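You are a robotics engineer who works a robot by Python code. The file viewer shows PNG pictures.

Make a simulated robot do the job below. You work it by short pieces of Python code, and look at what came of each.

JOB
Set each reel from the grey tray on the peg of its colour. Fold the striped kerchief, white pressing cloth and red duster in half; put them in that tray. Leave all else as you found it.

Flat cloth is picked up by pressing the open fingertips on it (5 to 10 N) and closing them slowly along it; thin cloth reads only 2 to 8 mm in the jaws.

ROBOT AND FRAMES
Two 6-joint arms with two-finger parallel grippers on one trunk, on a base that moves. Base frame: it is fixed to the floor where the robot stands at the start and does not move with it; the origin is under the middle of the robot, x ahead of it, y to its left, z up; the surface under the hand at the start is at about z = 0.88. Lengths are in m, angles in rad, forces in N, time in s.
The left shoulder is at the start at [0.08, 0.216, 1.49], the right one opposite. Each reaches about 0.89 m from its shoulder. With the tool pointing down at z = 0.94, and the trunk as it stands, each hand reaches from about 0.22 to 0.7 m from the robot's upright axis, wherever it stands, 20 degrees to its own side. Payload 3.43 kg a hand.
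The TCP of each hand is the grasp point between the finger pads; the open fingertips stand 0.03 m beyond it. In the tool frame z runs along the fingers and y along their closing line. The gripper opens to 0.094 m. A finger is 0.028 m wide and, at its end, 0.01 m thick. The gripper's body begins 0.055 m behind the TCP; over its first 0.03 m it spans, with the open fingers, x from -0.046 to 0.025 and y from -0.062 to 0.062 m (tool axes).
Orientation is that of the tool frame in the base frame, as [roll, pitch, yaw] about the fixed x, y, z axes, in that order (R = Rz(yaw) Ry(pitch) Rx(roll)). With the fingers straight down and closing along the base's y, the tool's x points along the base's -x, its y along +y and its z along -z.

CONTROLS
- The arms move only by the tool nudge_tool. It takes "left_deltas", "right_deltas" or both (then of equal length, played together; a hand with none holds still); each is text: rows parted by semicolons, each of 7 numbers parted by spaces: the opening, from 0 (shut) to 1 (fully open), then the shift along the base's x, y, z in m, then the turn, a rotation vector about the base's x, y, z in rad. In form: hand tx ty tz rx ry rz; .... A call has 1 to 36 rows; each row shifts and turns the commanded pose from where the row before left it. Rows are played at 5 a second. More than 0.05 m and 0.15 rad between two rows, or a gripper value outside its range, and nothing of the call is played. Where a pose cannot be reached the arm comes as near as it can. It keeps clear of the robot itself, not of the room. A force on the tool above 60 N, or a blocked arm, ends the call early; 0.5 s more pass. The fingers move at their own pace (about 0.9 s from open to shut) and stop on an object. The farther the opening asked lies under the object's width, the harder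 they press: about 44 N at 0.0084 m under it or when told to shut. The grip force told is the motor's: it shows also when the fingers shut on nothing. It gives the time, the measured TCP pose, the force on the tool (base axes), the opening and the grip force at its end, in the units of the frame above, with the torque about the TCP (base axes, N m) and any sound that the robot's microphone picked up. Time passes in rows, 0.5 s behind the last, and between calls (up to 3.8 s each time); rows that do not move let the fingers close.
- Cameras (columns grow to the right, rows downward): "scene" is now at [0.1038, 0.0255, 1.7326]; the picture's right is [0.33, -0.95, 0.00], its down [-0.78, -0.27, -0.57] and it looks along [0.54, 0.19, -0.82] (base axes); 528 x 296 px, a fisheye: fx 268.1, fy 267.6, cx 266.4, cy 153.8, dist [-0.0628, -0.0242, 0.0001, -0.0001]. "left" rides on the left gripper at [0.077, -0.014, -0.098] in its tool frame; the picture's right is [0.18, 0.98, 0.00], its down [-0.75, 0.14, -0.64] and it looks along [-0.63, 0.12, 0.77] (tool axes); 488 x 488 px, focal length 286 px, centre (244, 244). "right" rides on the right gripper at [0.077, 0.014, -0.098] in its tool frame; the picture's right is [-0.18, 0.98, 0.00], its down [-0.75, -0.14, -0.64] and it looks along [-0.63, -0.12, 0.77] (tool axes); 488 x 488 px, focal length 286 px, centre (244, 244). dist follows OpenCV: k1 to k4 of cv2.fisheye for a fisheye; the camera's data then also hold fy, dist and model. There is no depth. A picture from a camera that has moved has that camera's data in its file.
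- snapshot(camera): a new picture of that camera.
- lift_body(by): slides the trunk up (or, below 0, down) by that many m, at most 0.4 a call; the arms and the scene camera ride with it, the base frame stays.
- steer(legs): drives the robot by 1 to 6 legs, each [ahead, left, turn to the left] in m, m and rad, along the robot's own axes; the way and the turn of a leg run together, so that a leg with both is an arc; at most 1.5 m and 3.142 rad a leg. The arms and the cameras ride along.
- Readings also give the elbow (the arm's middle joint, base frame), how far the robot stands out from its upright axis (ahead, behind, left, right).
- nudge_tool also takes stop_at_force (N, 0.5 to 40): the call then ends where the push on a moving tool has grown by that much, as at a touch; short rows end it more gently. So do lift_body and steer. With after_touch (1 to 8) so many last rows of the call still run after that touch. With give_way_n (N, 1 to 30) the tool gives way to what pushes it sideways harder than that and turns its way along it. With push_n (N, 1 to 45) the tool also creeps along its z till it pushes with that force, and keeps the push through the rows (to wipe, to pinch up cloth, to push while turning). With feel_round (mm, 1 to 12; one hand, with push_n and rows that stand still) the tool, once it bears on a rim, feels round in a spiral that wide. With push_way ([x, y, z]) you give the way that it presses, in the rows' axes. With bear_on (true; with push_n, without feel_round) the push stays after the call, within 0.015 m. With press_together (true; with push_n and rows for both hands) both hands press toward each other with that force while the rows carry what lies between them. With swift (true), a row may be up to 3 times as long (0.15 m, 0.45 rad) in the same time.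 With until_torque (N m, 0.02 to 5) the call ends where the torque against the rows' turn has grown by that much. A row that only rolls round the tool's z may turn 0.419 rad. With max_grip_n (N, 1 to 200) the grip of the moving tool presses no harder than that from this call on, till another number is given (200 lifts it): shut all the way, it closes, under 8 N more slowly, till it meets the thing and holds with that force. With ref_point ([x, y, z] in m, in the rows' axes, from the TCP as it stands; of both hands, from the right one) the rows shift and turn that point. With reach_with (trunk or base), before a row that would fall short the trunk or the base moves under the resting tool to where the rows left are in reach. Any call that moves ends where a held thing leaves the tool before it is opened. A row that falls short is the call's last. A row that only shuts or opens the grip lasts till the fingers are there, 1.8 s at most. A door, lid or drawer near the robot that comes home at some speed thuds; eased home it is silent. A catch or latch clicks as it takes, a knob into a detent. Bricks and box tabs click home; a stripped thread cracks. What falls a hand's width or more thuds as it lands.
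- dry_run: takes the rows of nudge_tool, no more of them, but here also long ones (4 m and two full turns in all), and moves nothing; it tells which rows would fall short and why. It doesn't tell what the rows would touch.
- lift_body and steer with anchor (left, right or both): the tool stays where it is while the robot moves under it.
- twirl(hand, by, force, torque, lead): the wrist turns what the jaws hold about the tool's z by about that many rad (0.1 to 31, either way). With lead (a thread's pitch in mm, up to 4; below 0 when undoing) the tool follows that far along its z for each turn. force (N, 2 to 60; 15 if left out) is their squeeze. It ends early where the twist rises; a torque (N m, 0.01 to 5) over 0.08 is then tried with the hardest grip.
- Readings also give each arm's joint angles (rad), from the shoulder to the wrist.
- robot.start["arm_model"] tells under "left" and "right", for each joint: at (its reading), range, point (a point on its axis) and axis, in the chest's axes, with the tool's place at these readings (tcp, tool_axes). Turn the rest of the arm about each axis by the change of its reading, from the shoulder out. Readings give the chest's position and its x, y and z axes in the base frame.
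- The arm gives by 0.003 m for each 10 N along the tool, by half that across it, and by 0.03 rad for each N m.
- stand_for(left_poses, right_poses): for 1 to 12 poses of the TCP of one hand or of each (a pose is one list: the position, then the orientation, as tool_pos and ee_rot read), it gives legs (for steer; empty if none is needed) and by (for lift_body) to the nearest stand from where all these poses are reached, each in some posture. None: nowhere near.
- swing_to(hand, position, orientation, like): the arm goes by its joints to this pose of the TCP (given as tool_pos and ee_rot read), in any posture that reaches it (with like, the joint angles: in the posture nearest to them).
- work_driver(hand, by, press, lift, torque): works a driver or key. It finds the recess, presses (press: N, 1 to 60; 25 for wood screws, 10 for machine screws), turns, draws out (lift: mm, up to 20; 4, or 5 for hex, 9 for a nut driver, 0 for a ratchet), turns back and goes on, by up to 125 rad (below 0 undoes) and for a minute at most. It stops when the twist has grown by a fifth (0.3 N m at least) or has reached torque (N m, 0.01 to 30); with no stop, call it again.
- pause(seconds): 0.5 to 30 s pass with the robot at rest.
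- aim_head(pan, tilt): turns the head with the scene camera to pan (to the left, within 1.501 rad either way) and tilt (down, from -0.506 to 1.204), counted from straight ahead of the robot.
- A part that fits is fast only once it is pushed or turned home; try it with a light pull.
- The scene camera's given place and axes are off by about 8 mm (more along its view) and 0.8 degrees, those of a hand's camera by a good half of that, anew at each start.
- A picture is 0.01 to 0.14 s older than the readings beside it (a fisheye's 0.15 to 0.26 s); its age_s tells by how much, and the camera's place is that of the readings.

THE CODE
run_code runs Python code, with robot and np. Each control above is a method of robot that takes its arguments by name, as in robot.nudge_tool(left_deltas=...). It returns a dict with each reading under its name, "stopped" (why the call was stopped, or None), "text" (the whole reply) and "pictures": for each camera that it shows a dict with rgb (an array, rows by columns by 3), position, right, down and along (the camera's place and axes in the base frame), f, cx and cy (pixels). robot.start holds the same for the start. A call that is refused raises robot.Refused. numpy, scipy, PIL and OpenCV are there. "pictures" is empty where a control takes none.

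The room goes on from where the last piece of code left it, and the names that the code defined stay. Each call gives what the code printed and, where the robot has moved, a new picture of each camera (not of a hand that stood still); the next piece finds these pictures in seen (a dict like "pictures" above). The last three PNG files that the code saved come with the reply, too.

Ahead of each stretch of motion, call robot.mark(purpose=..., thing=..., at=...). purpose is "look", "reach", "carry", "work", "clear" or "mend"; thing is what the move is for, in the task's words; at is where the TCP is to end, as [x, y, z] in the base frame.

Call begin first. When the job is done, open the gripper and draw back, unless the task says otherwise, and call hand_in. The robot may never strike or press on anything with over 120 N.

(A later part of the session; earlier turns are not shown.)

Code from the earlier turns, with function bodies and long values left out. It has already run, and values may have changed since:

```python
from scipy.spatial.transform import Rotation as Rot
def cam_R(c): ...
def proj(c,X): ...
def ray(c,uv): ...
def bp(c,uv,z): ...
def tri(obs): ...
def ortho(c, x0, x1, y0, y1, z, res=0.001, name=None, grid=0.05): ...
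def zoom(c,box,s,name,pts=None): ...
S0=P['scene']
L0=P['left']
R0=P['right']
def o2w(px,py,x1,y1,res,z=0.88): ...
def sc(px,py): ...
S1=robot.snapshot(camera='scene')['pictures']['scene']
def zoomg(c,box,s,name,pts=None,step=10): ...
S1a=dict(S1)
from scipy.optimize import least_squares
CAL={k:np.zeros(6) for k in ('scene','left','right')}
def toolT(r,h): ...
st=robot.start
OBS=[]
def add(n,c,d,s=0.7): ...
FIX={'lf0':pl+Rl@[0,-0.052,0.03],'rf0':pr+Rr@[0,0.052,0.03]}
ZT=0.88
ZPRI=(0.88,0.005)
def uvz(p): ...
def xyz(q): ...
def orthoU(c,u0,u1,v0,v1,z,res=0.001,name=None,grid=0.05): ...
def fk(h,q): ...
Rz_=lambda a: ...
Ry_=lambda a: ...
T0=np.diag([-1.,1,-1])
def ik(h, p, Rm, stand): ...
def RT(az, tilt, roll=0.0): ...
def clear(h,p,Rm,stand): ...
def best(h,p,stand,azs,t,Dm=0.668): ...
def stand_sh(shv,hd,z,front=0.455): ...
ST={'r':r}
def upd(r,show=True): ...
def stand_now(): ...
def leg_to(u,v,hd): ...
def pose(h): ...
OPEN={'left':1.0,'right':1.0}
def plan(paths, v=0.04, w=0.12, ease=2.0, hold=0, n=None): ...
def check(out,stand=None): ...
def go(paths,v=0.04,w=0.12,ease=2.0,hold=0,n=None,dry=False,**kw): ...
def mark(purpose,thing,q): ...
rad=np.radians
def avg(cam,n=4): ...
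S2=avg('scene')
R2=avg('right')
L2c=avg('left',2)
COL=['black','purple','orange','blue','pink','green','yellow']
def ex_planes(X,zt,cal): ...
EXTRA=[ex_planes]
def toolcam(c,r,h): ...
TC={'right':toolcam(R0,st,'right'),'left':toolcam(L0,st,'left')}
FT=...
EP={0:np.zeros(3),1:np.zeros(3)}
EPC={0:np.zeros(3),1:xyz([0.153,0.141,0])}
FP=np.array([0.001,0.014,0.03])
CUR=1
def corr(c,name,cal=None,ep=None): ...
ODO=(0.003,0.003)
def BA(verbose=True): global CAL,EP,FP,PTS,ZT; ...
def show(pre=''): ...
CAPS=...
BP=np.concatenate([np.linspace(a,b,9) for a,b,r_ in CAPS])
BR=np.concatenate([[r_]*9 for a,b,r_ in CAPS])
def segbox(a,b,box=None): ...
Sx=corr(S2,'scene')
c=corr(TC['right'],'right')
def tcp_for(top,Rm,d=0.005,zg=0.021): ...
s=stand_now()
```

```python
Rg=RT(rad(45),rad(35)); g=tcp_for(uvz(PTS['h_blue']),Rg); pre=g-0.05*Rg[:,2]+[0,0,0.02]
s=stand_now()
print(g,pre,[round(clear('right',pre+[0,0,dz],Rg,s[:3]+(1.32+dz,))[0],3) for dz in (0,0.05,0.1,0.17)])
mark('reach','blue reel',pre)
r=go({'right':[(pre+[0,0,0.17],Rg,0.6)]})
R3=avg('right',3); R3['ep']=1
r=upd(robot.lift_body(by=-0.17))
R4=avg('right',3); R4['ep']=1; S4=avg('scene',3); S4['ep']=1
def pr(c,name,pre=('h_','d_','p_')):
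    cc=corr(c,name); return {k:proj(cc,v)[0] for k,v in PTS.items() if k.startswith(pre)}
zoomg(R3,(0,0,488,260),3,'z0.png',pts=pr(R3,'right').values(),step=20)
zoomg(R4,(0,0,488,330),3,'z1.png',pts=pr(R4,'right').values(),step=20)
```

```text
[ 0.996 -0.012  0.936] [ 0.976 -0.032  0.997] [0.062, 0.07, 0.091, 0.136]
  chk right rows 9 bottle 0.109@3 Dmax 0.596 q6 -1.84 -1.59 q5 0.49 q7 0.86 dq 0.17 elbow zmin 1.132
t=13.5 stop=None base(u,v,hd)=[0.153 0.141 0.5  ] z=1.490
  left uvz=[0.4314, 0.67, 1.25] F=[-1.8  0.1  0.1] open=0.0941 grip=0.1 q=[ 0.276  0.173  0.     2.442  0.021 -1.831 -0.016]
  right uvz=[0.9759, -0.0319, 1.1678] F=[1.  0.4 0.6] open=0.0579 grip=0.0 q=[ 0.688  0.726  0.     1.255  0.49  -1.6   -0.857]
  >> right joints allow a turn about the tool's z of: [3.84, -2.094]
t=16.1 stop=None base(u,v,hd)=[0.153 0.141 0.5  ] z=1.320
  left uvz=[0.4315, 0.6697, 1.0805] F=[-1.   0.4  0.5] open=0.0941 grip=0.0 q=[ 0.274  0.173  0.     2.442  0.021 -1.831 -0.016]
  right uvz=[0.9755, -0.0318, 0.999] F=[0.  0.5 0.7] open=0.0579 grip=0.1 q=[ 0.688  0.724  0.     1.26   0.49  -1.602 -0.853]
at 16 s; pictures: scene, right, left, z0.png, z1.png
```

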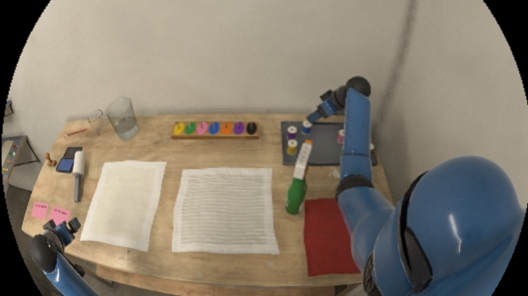

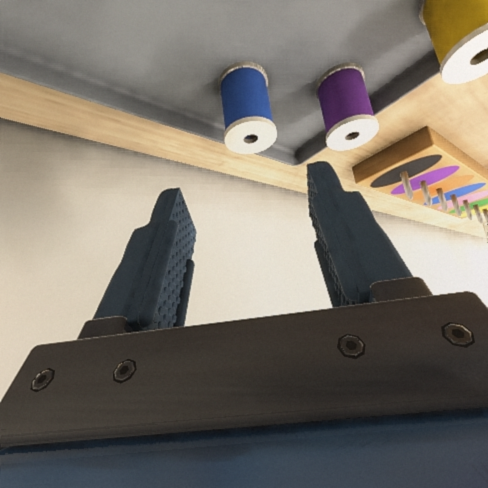

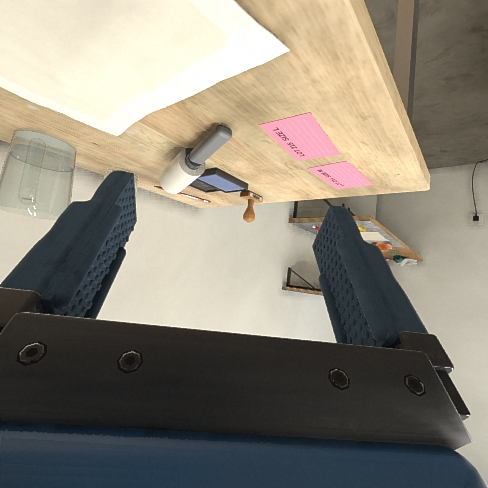

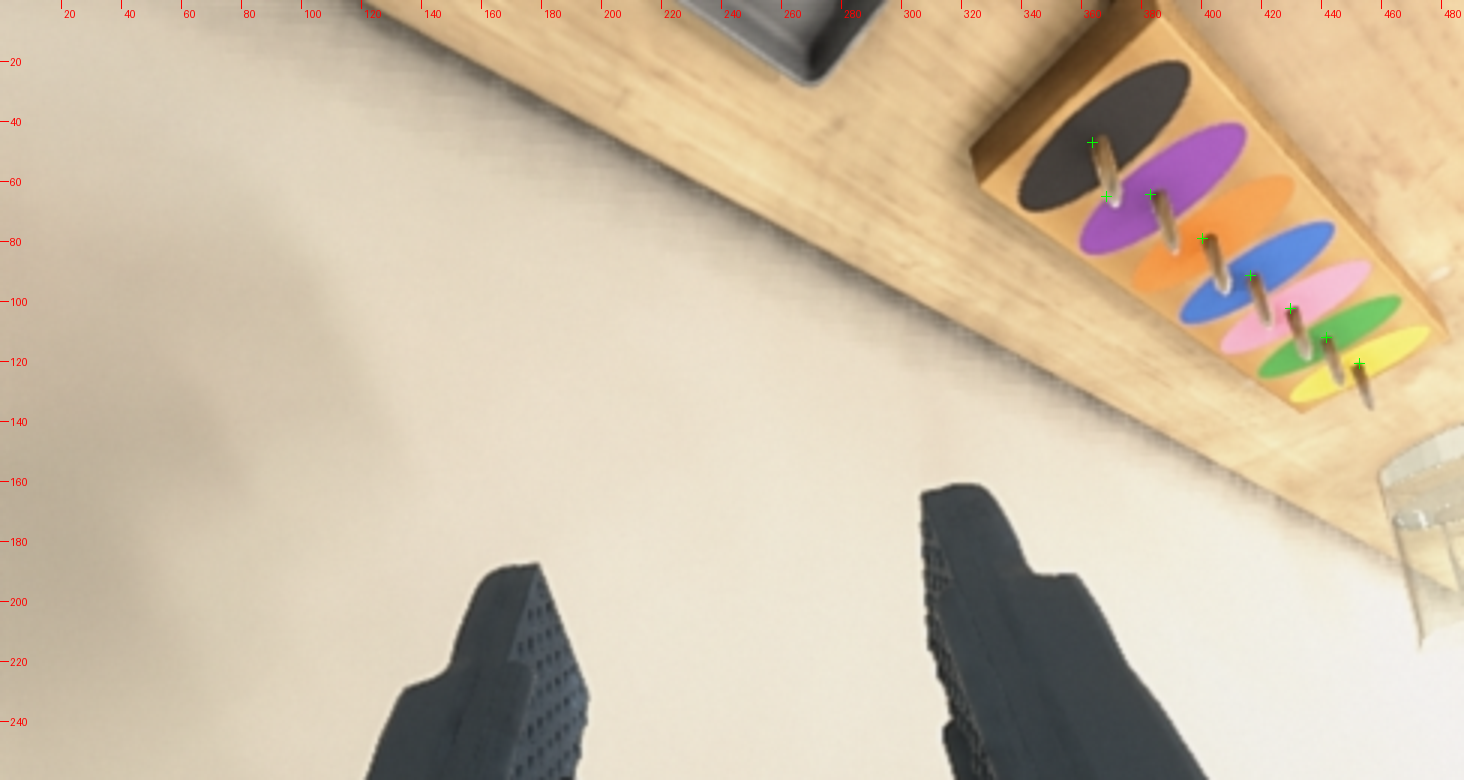

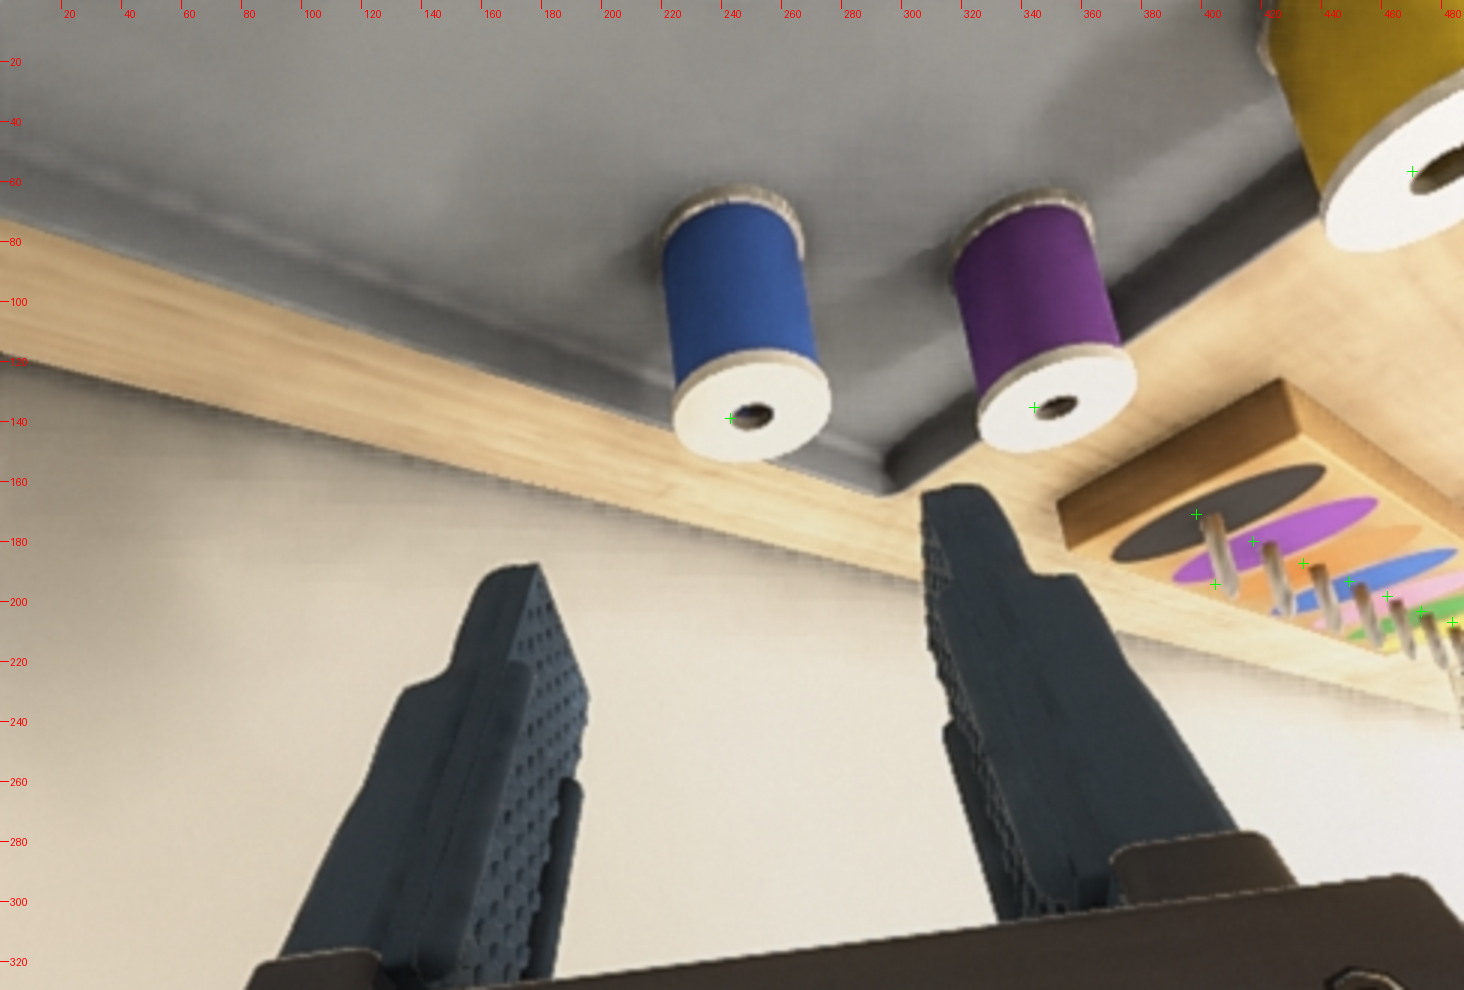

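```python
zoomg(R3,(315,0,488,150),9,'z0.png')
zoomg(R4,(345,120,488,235),11,'z1.png')
zoomg(R4,(205,50,385,175),8,'z2.png')
```

```text
at 16 s; pictures: z0.png, z1.png, z2.png
```

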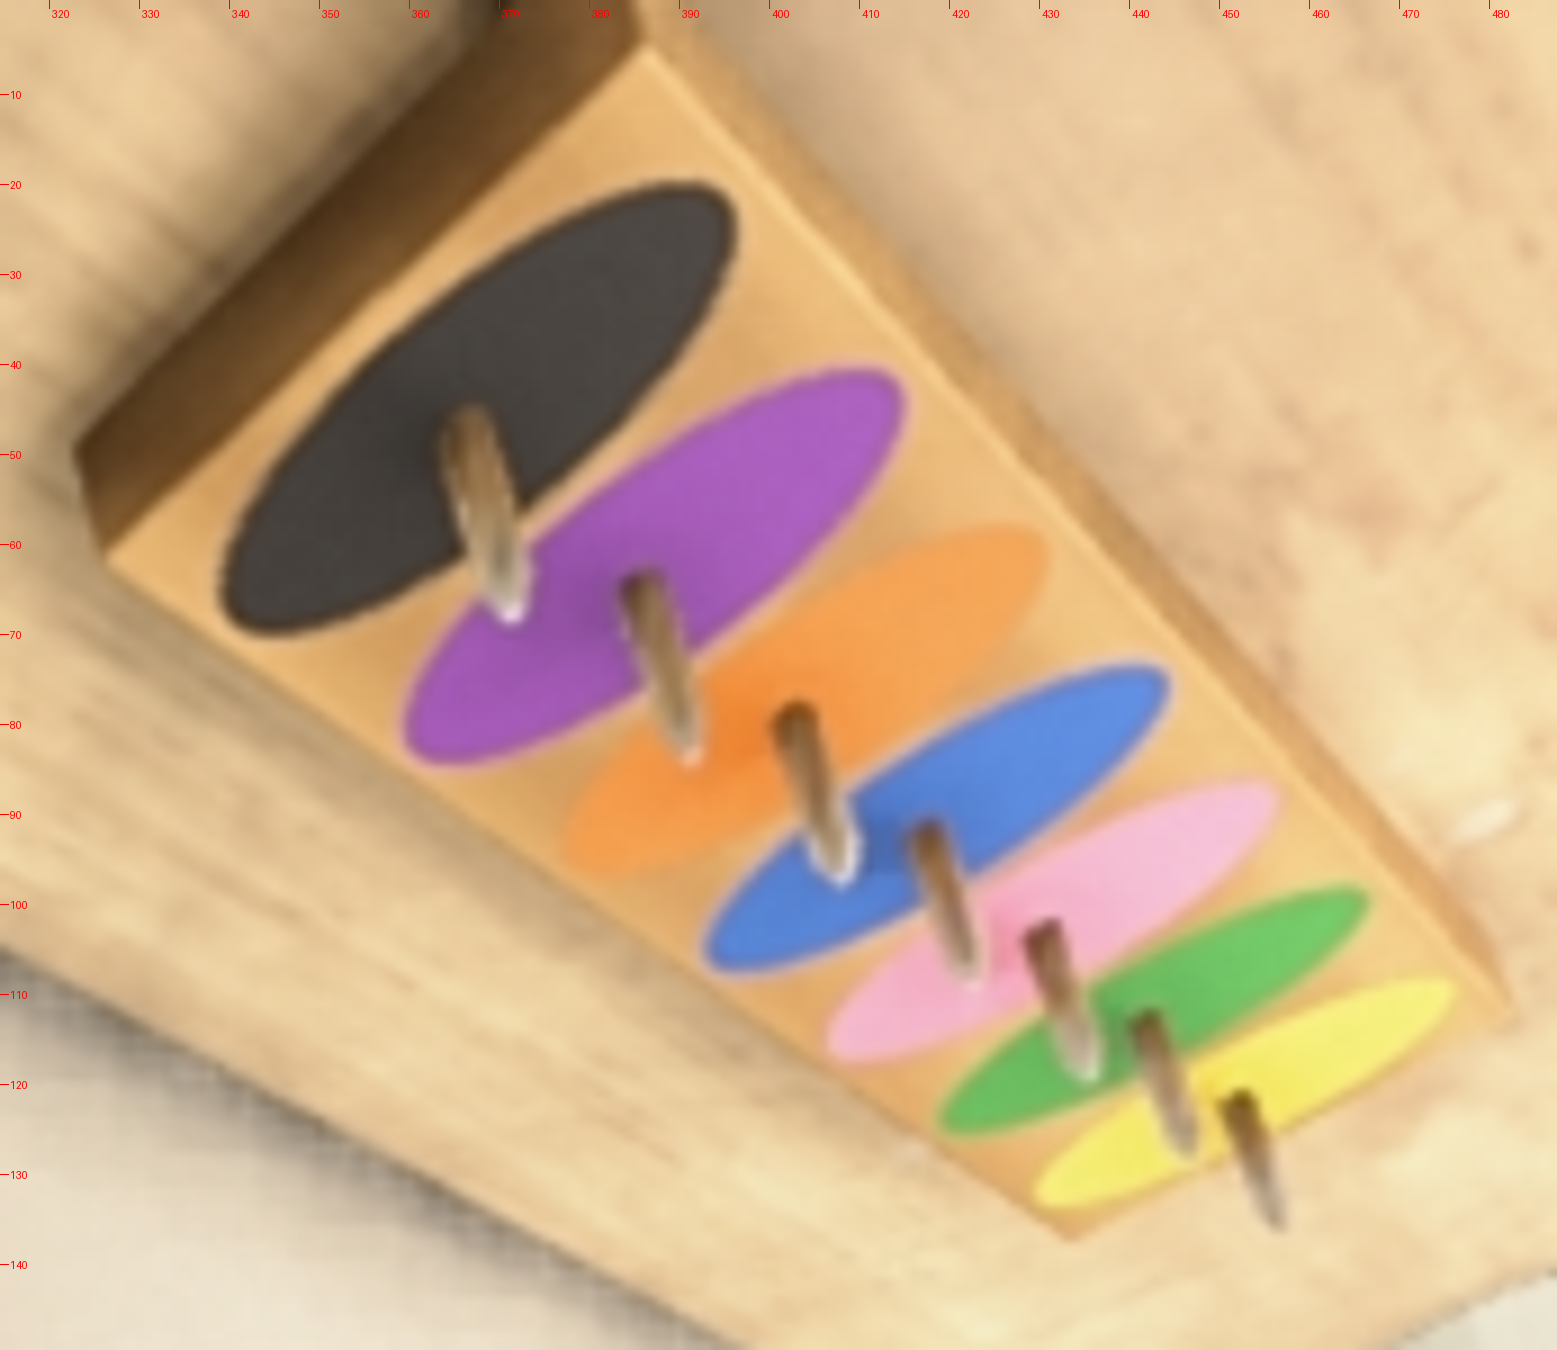

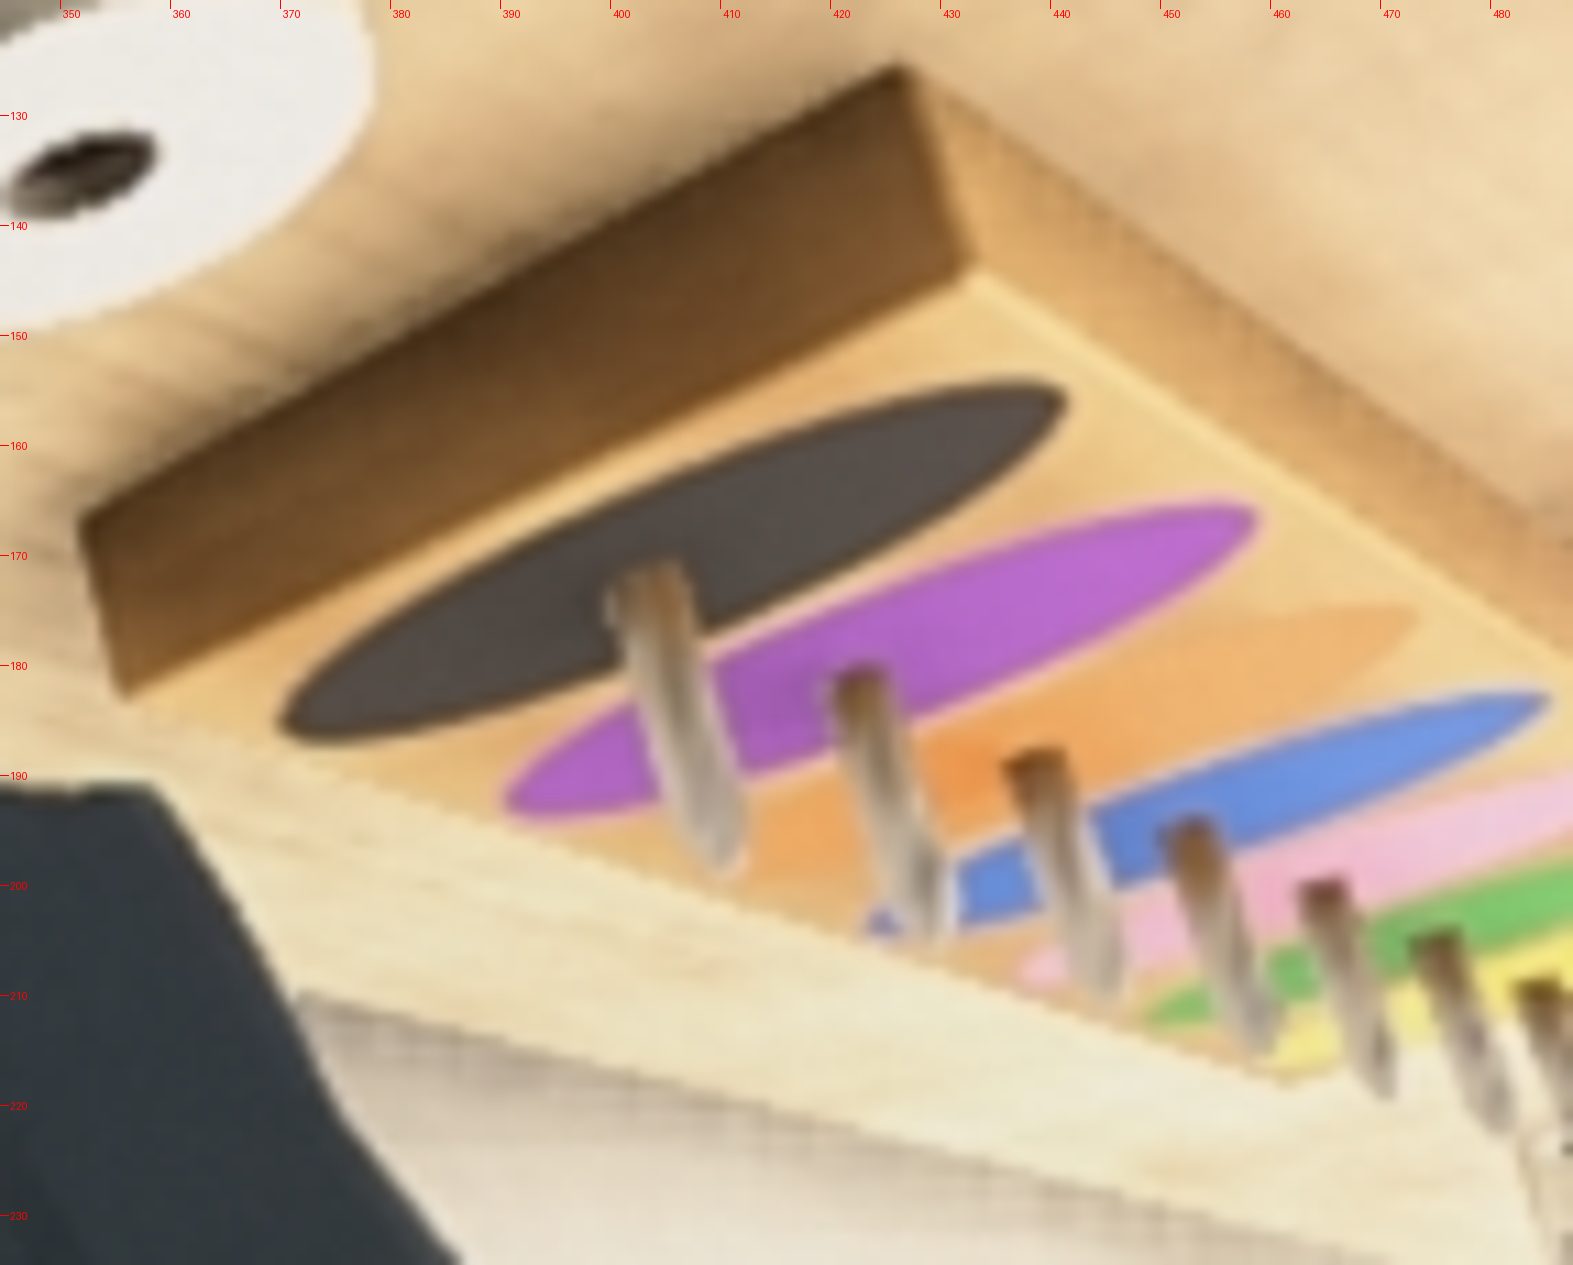

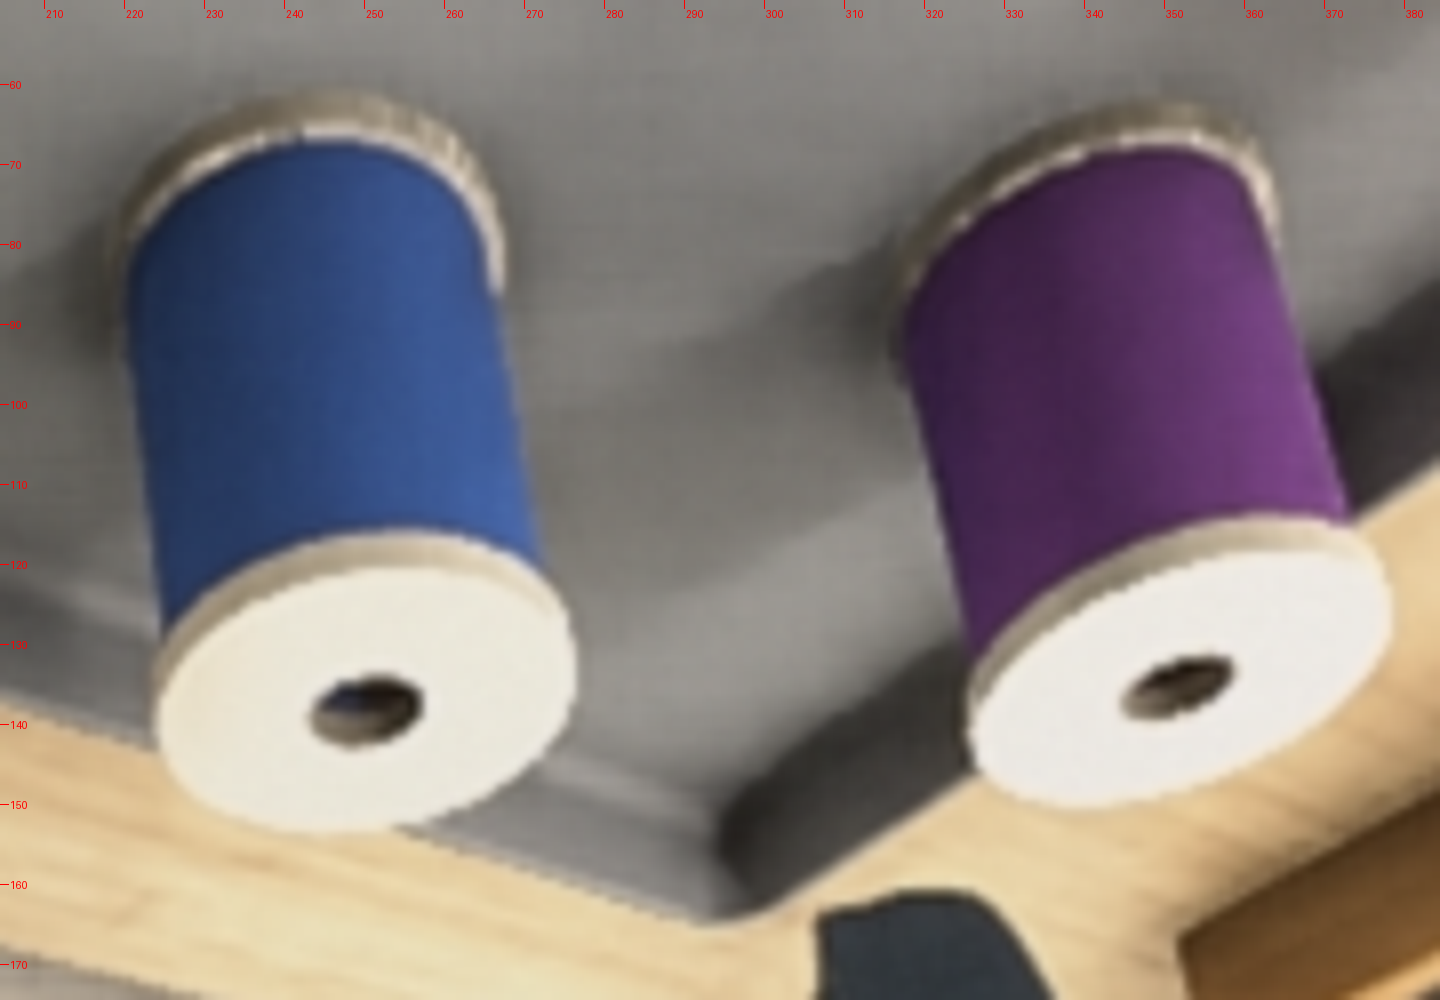

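```python
def addz(n,c,box,s,d,sig): add(n,c,{k:(box[0]+v[0]/s-0.5,box[1]+v[1]/s-0.5) for k,v in d.items()},sig)
addz('right',R3,(315,0),9,{'p_black':(511,613),'p_purple':(692,756),'p_orange':(843,876),'p_blue':(974,980),'p_pink':(1090,1075),'p_green':(1189,1150),'p_yellow':(1278,1223),
 'd_black':(464,424),'d_purple':(640,583),'d_orange':(794,715),'d_blue':(926,832),'d_pink':(1041,931),'d_green':(1145,1020),'d_yellow':(1237,1101),'c_FR':(104,561),'t_cFR':(72,447),'c_NR':(645,48),'c_FL':(1073,1243)},0.6)
addz('right',R4,(345,120),11,{'p_black':(724,873),'p_purple':(935,942),'p_orange':(1112,1001),'p_blue':(1263,1052),'p_pink':(1388,1096),'p_green':(1503,1133),
 'd_black':(644,574),'d_purple':(855,675),'d_orange':(1034,757),'d_blue':(1186,825),'d_pink':(1321,885),'d_green':(1435,937),'d_yellow':(1535,983),'c_FR':(123,700),'t_cFR':(77,518),'c_NR':(977,268),'t_cNR':(905,62),'c_FL':(1287,1087)},0.6)
addz('right',R4,(205,50),8,{'h_blue':(367,711),'h_purple':(1178,687)},0.5)
addz('right',R2,(120,0),4,{'t_cNR':(1338,415),'c_NR':(1351,453),'t_cFR':(1224,557),'c_FR':(1238,594)},0.6)
OBS[:]=[o for o in OBS if not (o[1] is R2 and o[3]=='p_black')]
add('right',R2,{'p_black':(465.9,146)},0.8)
OBS[:]=[(o[0],o[1],o[2],o[3],o[4]*(3 if o[3] in FIX else 1)) for o in OBS]
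def ex_pegs(X,zt,cal):
    D_=np.array([X['d_'+k][:2] for k in COL]); pz=np.array([X['p_'+k][2] for k in COL])
    return list(((D_[2:]-2*D_[1:-1]+D_[:-2])/0.0003).ravel())+list((pz-pz.mean())/0.0003)
EXTRA=[ex_planes,ex_pegs]
BA(); show()
```

```text
scene [ 0.33  0.71 -0.27] [-0.  -3.5 -5.1]
left [0.32 0.18 0.35] [ 6.2 -4.1  0.4]
right [-0.56  0.18  0.83] [-1.8 -1.1  4.3]
ZT 0.8817 cost 41.6 FP [ 1.228 13.82  28.243] EP {0: array([-0.703, -0.879,  0.618]), 1: array([0., 0., 0.])}
bback [0.6453, 0.0733, 1.0675]
c_FL [1.0358, 0.5103, 0.9028]
c_FR [1.0352, 0.1777, 0.9013]
c_NR [0.9565, 0.1768, 0.9016]
d_black [0.9958, 0.2033, 0.9027]
d_blue [0.9965, 0.3448, 0.9029]
d_green [0.9967, 0.4391, 0.9029]
d_orange [0.9963, 0.2977, 0.9029]
d_pink [0.9966, 0.3919, 0.9029]
d_purple [0.9961, 0.2505, 0.9029]
d_yellow [0.9968, 0.4862, 0.9029]
h_black [0.9554, -0.1948, 0.9262]
h_blue [0.9984, -0.0016, 0.9261]
h_green [0.8778, -0.1292, 0.9262]
h_orange [0.8915, -0.222, 0.9262]
h_pink [0.9562, -0.1328, 0.9262]
h_purple [0.9659, 0.0565, 0.9262]
h_yellow [0.8982, 0.0597, 0.9261]
noz [0.7346, 0.0441, 1.0997]
p_black [0.9962, 0.2032, 0.9328]
p_blue [0.9965, 0.3448, 0.9327]
p_green [0.9968, 0.4389, 0.9326]
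p_orange [0.9964, 0.2977, 0.9327]
p_pink [0.9967, 0.3919, 0.9327]
p_purple [0.9963, 0.2506, 0.9328]
p_yellow [0.9969, 0.486, 0.9326]
t_cFR [1.0352, 0.1773, 0.8813]
t_cNR [0.9566, 0.1775, 0.8818]
t_kFL [0.8135, 0.4351, 0.8817]
t_kFR [0.8232, 0.1293, 0.8819]
t_kNL [0.509, 0.4171, 0.8818]
t_kNR [0.5209, 0.1101, 0.882]
t_rFL [0.6986, 0.0315, 0.8818]
t_rNL [0.4519, 0.0361, 0.8818]
t_st [0.4916, 0.1362, 0.8815]
t_wFR [0.8463, 0.5029, 0.8817]
at 16 s; pictures: none, as the robot has not moved
```

```python
def addrow(txt,h,o,n=1):
    for k in txt:
        hh=k.split('_')[0]; last=txt[k].split(';')[-1].split()[0]
        txt[k]+=''.join('; %s 0 0 0 0 0 0'%(('%.4f'%o) if hh in h else last) for _ in range(n))
    return txt
def grasp(path,h='right',force=20,v=0.025):
    txt,out,N=plan({h:path},v=v,hold=1); check(out); addrow(txt,[h],0.0,2)
    r=robot.nudge_tool(**txt,max_grip_n=force); OPEN[h]=0.0; return upd(r)
g=tcp_for(uvz(PTS['h_blue']),Rg); print(g)
mark('reach','blue reel',g)
r=grasp([(g-0.015*Rg[:,2]+[0,0,0.008],Rg,0.5),(g,Rg,0.5)])
R5=avg('right',3); R5['ep']=1
zoomg(R5,(150,90,350,290),6,'z0.png',pts=pr(R5,'right').values())
```

```text
[ 0.99  -0.01   0.938]
  chk right rows 5 bottle 0.046@5 Dmax 0.624 q6 -1.6 -1.41 q5 0.49 q7 0.91 dq 0.06 elbow zmin 1.072
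t=19.1 stop=None base(u,v,hd)=[0.153 0.141 0.5  ] z=1.320
  left uvz=[0.4317, 0.6698, 1.0799] F=[-0.8  0.5  0.6] open=0.0941 grip=0.0 q=[ 0.274  0.173  0.     2.442  0.021 -1.831 -0.016]
  right uvz=[0.9899, -0.0104, 0.9375] F=[ 0.5 -0.3  1.3] open=0.0310 grip=15.9 q=[ 0.648  0.723  0.     1.068  0.483 -1.417 -0.916]
  >> right joints allow a turn about the tool's z of: [3.84, -2.094]
at 19 s; pictures: scene, right, z0.png
```

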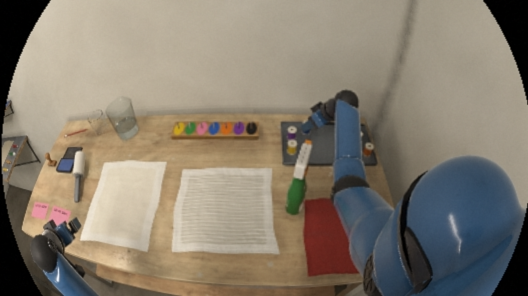

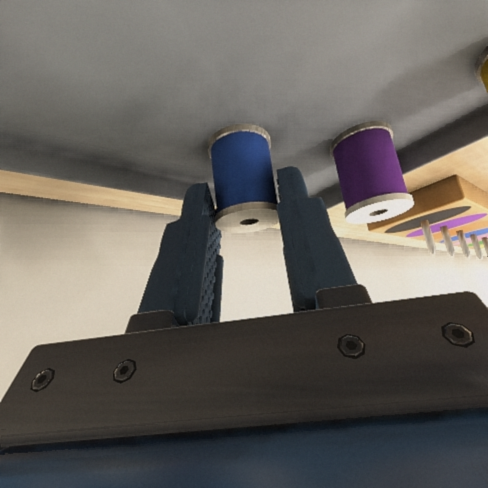

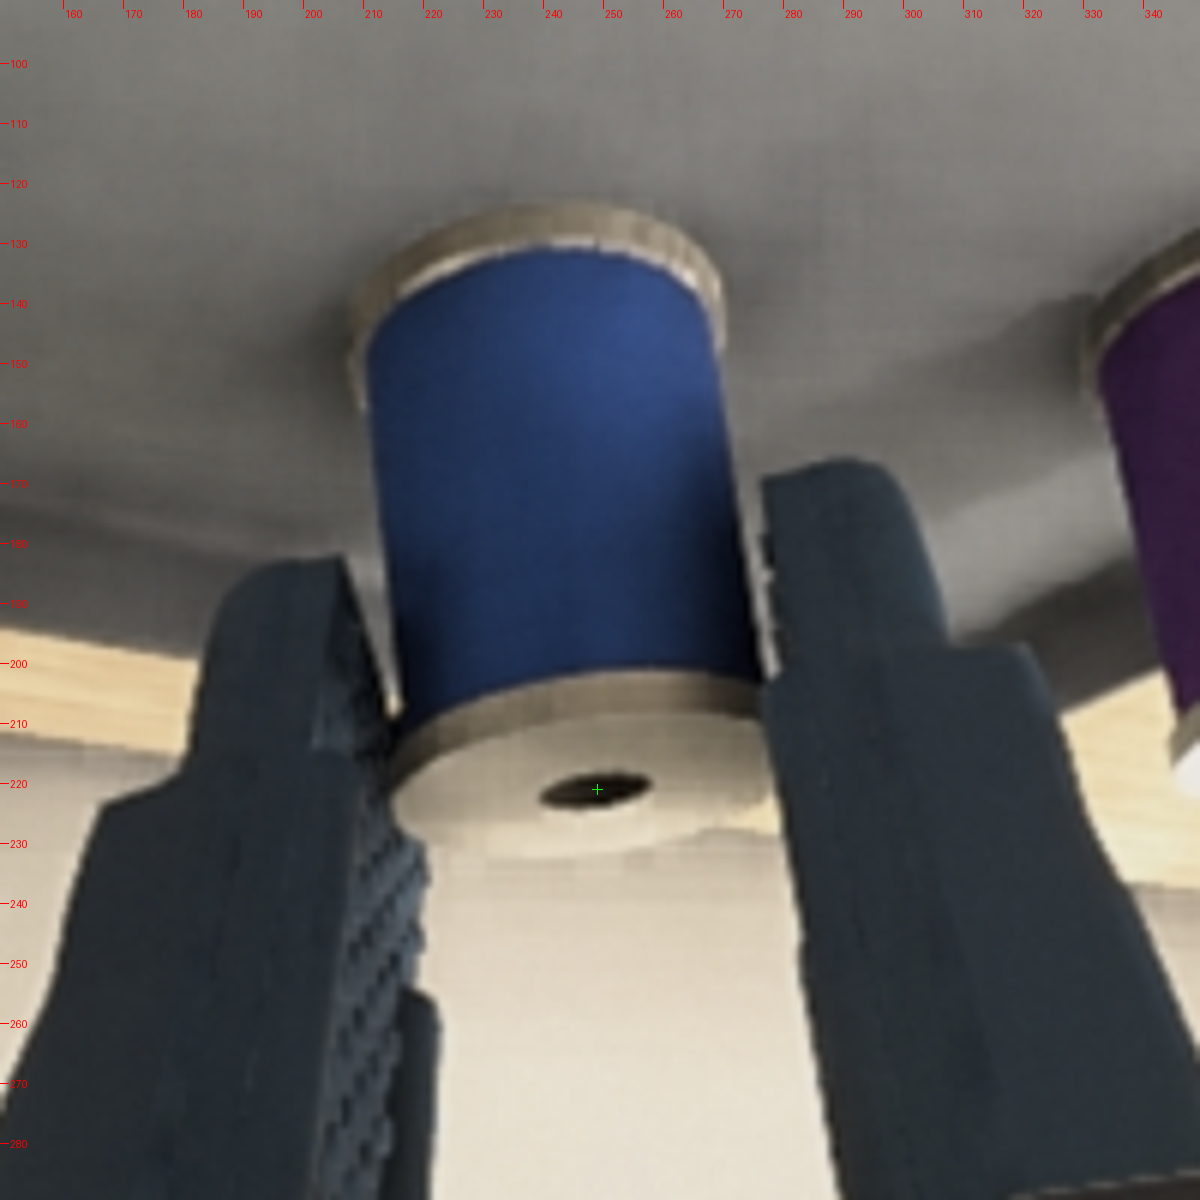

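```python
REEL={k:uvz(PTS['h_'+k]) for k in COL}; PEG={k:uvz(PTS['p_'+k]) for k in COL}
INH={}
def inhand(top):
    p,Rm=pose('right'); INH['top']=Rm.T@(top-p); INH['R']=Rm
inhand(REEL['blue']); print(INH['top'])
HR=0.041
def opt(top,stand,azs,lift=0.0):
    out=[]
    for az in azs:
        Rm=RT(rad(az),rad(35)); cb,D,q=clear('right',tcp_for(top,Rm),Rm,stand)
        out.append((az,int(cb*1000),int(D*1000)))
    return [o for o in out if o[2]<672]
for sv in (0.25,0.27,0.29):
    stand=(0.153,sv,0.5,1.32); print(stand)
    for k in ('orange','black','pink','green'): print('  ',k,opt(REEL[k],stand,range(-10,41,10)))
    for k in ('orange','black','pink','green','blue'): print('   peg',k,opt(PEG[k]+[0,0,0.011],stand,range(-40,21,10)))
```

```text
[-0.004  0.     0.016]
(0.153, 0.25, 0.5, 1.32)
   orange [(-10, 94, 571), (0, 105, 581), (10, 108, 595), (20, 109, 612), (30, 112, 632), (40, 118, 652)]
   black [(-10, 63, 608), (0, 68, 617), (10, 73, 630), (20, 80, 645), (30, 92, 664)]
   pink [(-10, 33, 584), (0, 46, 591), (10, 58, 602), (20, 60, 616), (30, 61, 633), (40, 66, 653)]
   green [(-10, 49, 517), (0, 62, 525), (10, 74, 536), (20, 83, 551), (30, 91, 569), (40, 96, 589)]
   peg orange [(-40, 107, 666), (-30, 91, 647), (-20, 82, 631), (-10, 75, 617), (0, 69, 608), (10, 62, 603), (20, 53, 602)]
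   peg black [(-40, 54, 631), (-30, 52, 614), (-20, 50, 600), (-10, 40, 590), (0, 28, 584), (10, 15, 582), (20, 2, 585)]
   peg pink [(-10, 120, 657), (0, 107, 645), (10, 95, 637), (20, 85, 633)]
   peg green [(0, 138, 668), (10, 122, 658), (20, 109, 653)]
   peg blue [(-30, 122, 668), (-20, 106, 650), (-10, 94, 636), (0, 85, 625), (10, 76, 618), (20, 66, 616)]
(0.153, 0.27, 0.5, 1.32)
   orange [(-10, 88, 581), (0, 97, 593), (10, 98, 607), (20, 100, 625), (30, 104, 644), (40, 115, 665)]
   black [(-10, 53, 618), (0, 58, 627), (10, 64, 640), (20, 73, 656)]
   pink [(-10, 28, 592), (0, 40, 599), (10, 49, 610), (20, 50, 625), (30, 52, 643), (40, 61, 662)]
   green [(-10, 44, 525), (0, 57, 534), (10, 68, 546), (20, 78, 561), (30, 85, 580), (40, 87, 600)]
   peg orange [(-40, 111, 658), (-30, 100, 639), (-20, 92, 623), (-10, 86, 610), (0, 79, 602), (10, 72, 597), (20, 62, 597)]
   peg black [(-40, 64, 626), (-30, 62, 609), (-20, 59, 596), (-10, 49, 586), (0, 36, 580), (10, 23, 579), (20, 10, 583)]
   peg pink [(-20, 141, 663), (-10, 127, 648), (0, 115, 636), (10, 105, 629), (20, 94, 625)]
   peg green [(-10, 158, 671), (0, 141, 658), (10, 128, 649), (20, 116, 644)]
   peg blue [(-30, 126, 659), (-20, 113, 642), (-10, 104, 628), (0, 95, 617), (10, 86, 611), (20, 77, 610)]
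(0.153, 0.29, 0.5, 1.32)
   orange [(-10, 83, 593), (0, 87, 604), (10, 89, 619), (20, 92, 637), (30, 99, 657)]
   black [(-10, 44, 627), (0, 50, 637), (10, 57, 651), (20, 71, 667)]
   pink [(-10, 20, 600), (0, 31, 608), (10, 41, 620), (20, 42, 635), (30, 46, 653)]
   green [(-10, 39, 534), (0, 52, 543), (10, 63, 556), (20, 72, 572), (30, 80, 591), (40, 77, 611)]
   peg orange [(-40, 118, 650), (-30, 109, 632), (-20, 102, 616), (-10, 96, 604), (0, 90, 596), (10, 82, 592), (20, 71, 593)]
   peg black [(-40, 74, 621), (-30, 73, 605), (-20, 68, 592), (-10, 57, 583), (0, 45, 578), (10, 31, 578), (20, 18, 582)]
   peg pink [(-30, 164, 671), (-20, 147, 654), (-10, 135, 639), (0, 124, 628), (10, 114, 621), (20, 104, 618)]
   peg green [(-10, 161, 661), (0, 147, 648), (10, 136, 640), (20, 125, 636)]
   peg blue [(-40, 149, 669), (-30, 133, 650), (-20, 122, 633), (-10, 114, 620), (0, 105, 610), (10, 97, 605), (20, 87, 604)]
at 19 s; pictures: none, as the robot has not moved
```

```python
for z in (1.08,1.12,1.16):
  for u in (0.96,1.0):
    Rm=RT(rad(15),rad(35))
    print(z,u,[int(1000*clear('right',np.array([u,0.0+dv,z]),Rm,(0.153,0.141+dv,0.5,1.32))[0]) for dv in (0,0.035,0.07,0.105,0.14)],
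      [int(1000*clear('right',np.array([u,v_,z]),RT(0,rad(35)),(0.153,0.28,0.5,1.32))[0]) for v_ in (-0.1,-0.05,0,0.05,0.1,0.15,0.2)],clear('right',np.array([u,0.0,z]),Rm,(0.153,0.141,0.5,1.32))[1:])
```

```text
1.08 0.96 [23, -5, -33, -38, -11] [10, -7, -31, -37, -16, 11, 40] (0.5255175723160569, array([ 0.539,  0.689,  0.   ,  1.61 , -0.172, -1.708,  0.225]))
1.08 1.0 [20, -6, -30, -33, -9] [4, -17, -28, -32, -13, 7, 29] (0.5651381922643735, array([ 0.536,  0.786,  0.   ,  1.417, -0.169, -1.612,  0.239]))
1.12 0.96 [26, -1, -26, -30, -6] [8, -10, -23, -28, -11, 12, 34] (0.5215388886164689, array([ 0.539,  0.757,  0.   ,  1.628, -0.175, -1.793,  0.21 ]))
1.12 1.0 [20, -10, -33, -35, -13] [12, -13, -30, -31, -17, 3, 28] (0.5614403529157691, array([ 0.536,  0.848,  0.   ,  1.436, -0.17 , -1.692,  0.226]))
1.16 0.96 [21, -9, -32, -34, -13] [14, -11, -29, -32, -17, 4, 30] (0.5206120492897192, array([ 0.539,  0.832,  0.   ,  1.632, -0.179, -1.871,  0.196]))
1.16 1.0 [22, -4, -25, -27, -8] [25, -1, -20, -25, -14, 7, 32] (0.5605794889295566, array([ 0.536,  0.917,  0.   ,  1.44 , -0.172, -1.765,  0.213]))
at 19 s; pictures: none, as the robot has not moved
```

```python
def high(azarm,stand=None,D=0.668,zw=1.33,tilt=10,aztool=None,h='right'):
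    stand=stand or stand_now(); sh=ik(h,np.array([0.9,0,1.]),T0,stand)[1]
    r_=np.sqrt(D*D-(zw-sh[2])**2); w=np.array([sh[0]+r_*np.cos(rad(azarm)),sh[1]+r_*np.sin(rad(azarm)),zw])
    Rm=RT(rad(azarm if aztool is None else aztool),rad(tilt)); return w+0.205*Rm[:,2],Rm
s1=(0.153,0.28,0.5,1.32)
for zw in (1.28,1.31,1.34):
  for D in (0.66,0.67):
    C=[clear('right',*high(a,s1,D,zw),s1) for a in range(-30,21,5)]; print(zw,D,[int(1000*c[0]) for c in C],C[6][2],high(0,s1,D,zw)[0])
p,Rm=pose('right'); pa,Ra=high(-3,zw=1.32,aztool=10)
path=[(p+[0,0,0.04],Rm,0),(p*0.5+pa*0.5+[0,-0.01,0],RT(rad(32),rad(24)),0),(pa,Ra,0)]
txt,out,N=plan({'right':path}); check(out); print(robot.dry_run(**txt)['text'])
print([int(1000*clear('right',pa+[0,dv,0],Ra,(0.153,0.141+dv,0.5,1.32))[0]) for dv in (0,0.035,0.07,0.105,0.14)],pa)
```

```text
1.28 0.66 [90, 70, 54, 44, 42, 47, 59, 76, 95, 116, 138] [ 0.5    1.161  0.     0.748  0.    -1.735  0.   ] [1.021 0.129 1.078]
1.28 0.67 [105, 87, 72, 63, 62, 67, 78, 93, 112, 131, 152] [ 0.5    1.221  0.     0.622  0.    -1.668  0.   ] [1.031 0.129 1.078]
1.31 0.66 [101, 82, 68, 59, 57, 62, 73, 89, 108, 128, 149] [ 0.5    1.206  0.     0.748  0.    -1.78   0.   ] [1.022 0.129 1.108]
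1.31 0.67 [117, 100, 86, 78, 77, 82, 92, 107, 125, 143, 162] [ 0.5    1.265  0.     0.622  0.    -1.712  0.   ] [1.032 0.129 1.108]
1.34 0.66 [114, 96, 82, 74, 72, 77, 88, 103, 121, 139, 159] [ 0.5    1.252  0.     0.748  0.    -1.826  0.   ] [1.022 0.129 1.138]
1.34 0.67 [130, 113, 101, 93, 92, 97, 107, 121, 138, 155, 173] [ 0.5    1.31   0.     0.622  0.    -1.757  0.   ] [1.032 0.129 1.138]
  chk right rows 10 bottle 0.042@3 Dmax 0.668 q6 -1.75 -1.41 q5 0.49 q7 0.92 dq 0.11 elbow zmin 1.075
every row is in reach
[94, 82, 77, 79, 87] [ 1.029 -0.038  1.118]
at 19 s; pictures: scene
```

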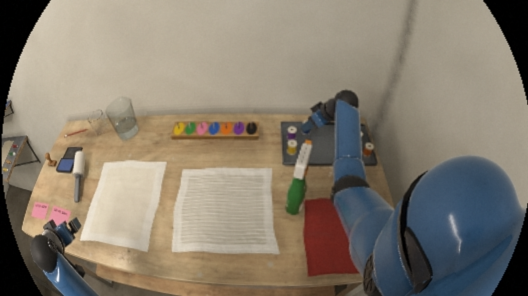

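```python
def above(k,az,gap):
    # TCP pose with the held reel's bottom `gap` above the tip of peg k
    Rm=Rz_(rad(az))@Rz_(-INH['az'])@INH['R']; top=PEG[k]+[0,0,HR+gap]; return top-Rm@INH['top'],Rm
INH['az']=rad(45)
pb,Rb_=above('blue',0,0.012)
mark('carry','blue reel',pb)
p,Rm=pose('right'); pa,Ra=high(-3,D=0.665,zw=1.295,aztool=10)
r=go({'right':[(p+[0,0,0.04],Rm,0),(p*0.5+pa*0.5+[0,-0.01,0.005],RT(rad(32),rad(24)),0),(pa,Ra,0)]})
r=upd(robot.steer(legs=[leg_to(0.152,0.278,0.5)]))
b=r['robot x, y, heading']; EP[2]=np.zeros(3); EPC[2]=np.array([b[0],b[1],0]); CUR=2
pa,Ra=high(8,D=0.66,zw=1.27,tilt=16,aztool=5)
path={'right':[(pa,Ra,0),(pb+[0,-0.01,0.035],Rb_,0),(pb,Rb_,0)]}
txt,out,N=plan(path); check(out)
```

```text
chk right rows 10 bottle 0.042@5 Dmax 0.665 q6 -1.73 -1.41 q5 0.49 q7 0.92 dq 0.1 elbow zmin 1.075
t=21.7 stop=None base(u,v,hd)=[0.153 0.141 0.5  ] z=1.320
  left uvz=[0.432, 0.6698, 1.0798] F=[-1.6 -0.4 -0.4] open=0.0941 grip=0.1 q=[ 0.274  0.173  0.     2.442  0.021 -1.831 -0.016]
  right uvz=[1.0253, -0.0386, 1.0927] F=[-0.9  0.5 -0.6] open=0.0307 grip=21.4 q=[ 0.555  1.194  0.     0.724  0.037 -1.745 -0.213]
  >> right joints allow a turn about the tool's z of: [3.142, -2.793]
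t=23.6 stop=None base(u,v,hd)=[0.153 0.274 0.507] z=1.320
  left uvz=[0.4294, 0.8056, 1.0793] F=[-1.5  1.4 -0.7] open=0.0941 grip=0.1 q=[ 0.274  0.173  0.     2.442  0.021 -1.831 -0.016]
  right uvz=[1.0231, 0.098, 1.093] F=[-0.3  0.7  0.4] open=0.0307 grip=21.8 q=[ 0.555  1.194  0.     0.724  0.037 -1.745 -0.215]
  chk right rows 10 bottle 0.061@0 Dmax 0.663 q6 -1.75 -1.38 q5 0.22 q7 0.36 dq 0.2 elbow zmin 1.081
at 24 s; pictures: scene, right, left
```

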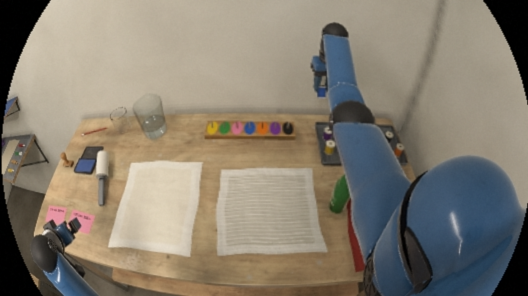

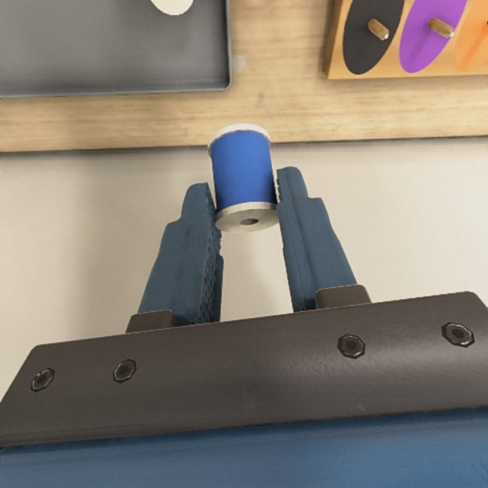

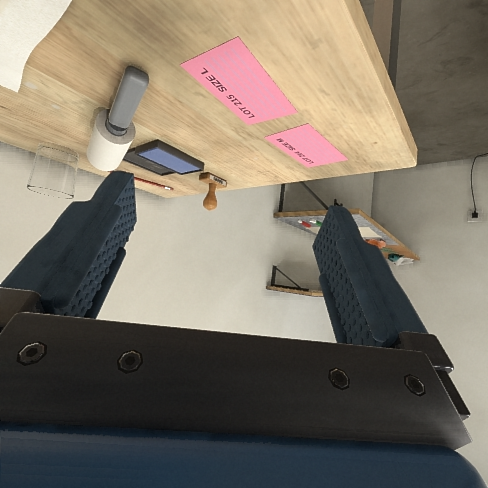

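```python
R6=avg('right',3); R6['ep']=2
r=go(path)
R7=avg('right',3); R7['ep']=2
zoomg(R6,(300,0,488,100),8,'z0.png',pts=pr(R6,'right').values())
zoomg(R7,(0,0,488,260),3,'z1.png',pts=pr(R7,'right').values(),step=20)
```

```text
chk right rows 10 bottle 0.061@0 Dmax 0.663 q6 -1.75 -1.38 q5 0.22 q7 0.36 dq 0.2 elbow zmin 1.081
t=26.6 stop=None base(u,v,hd)=[0.153 0.273 0.507] z=1.320
  left uvz=[0.4297, 0.8041, 1.0798] F=[-3.6 -0.1 -1.5] open=0.0941 grip=0.0 q=[ 0.274  0.173  0.     2.442  0.021 -1.831 -0.016]
  right uvz=[0.984, 0.3433, 0.9975] F=[ 0.2 -0.  -0.2] open=0.0307 grip=21.6 q=[ 0.12   0.75   0.     1.204 -0.215 -1.382  0.356]
  >> right joints allow a turn about the tool's z of: [2.618, -3.316]
at 27 s; pictures: scene, right, z0.png, z1.png
```

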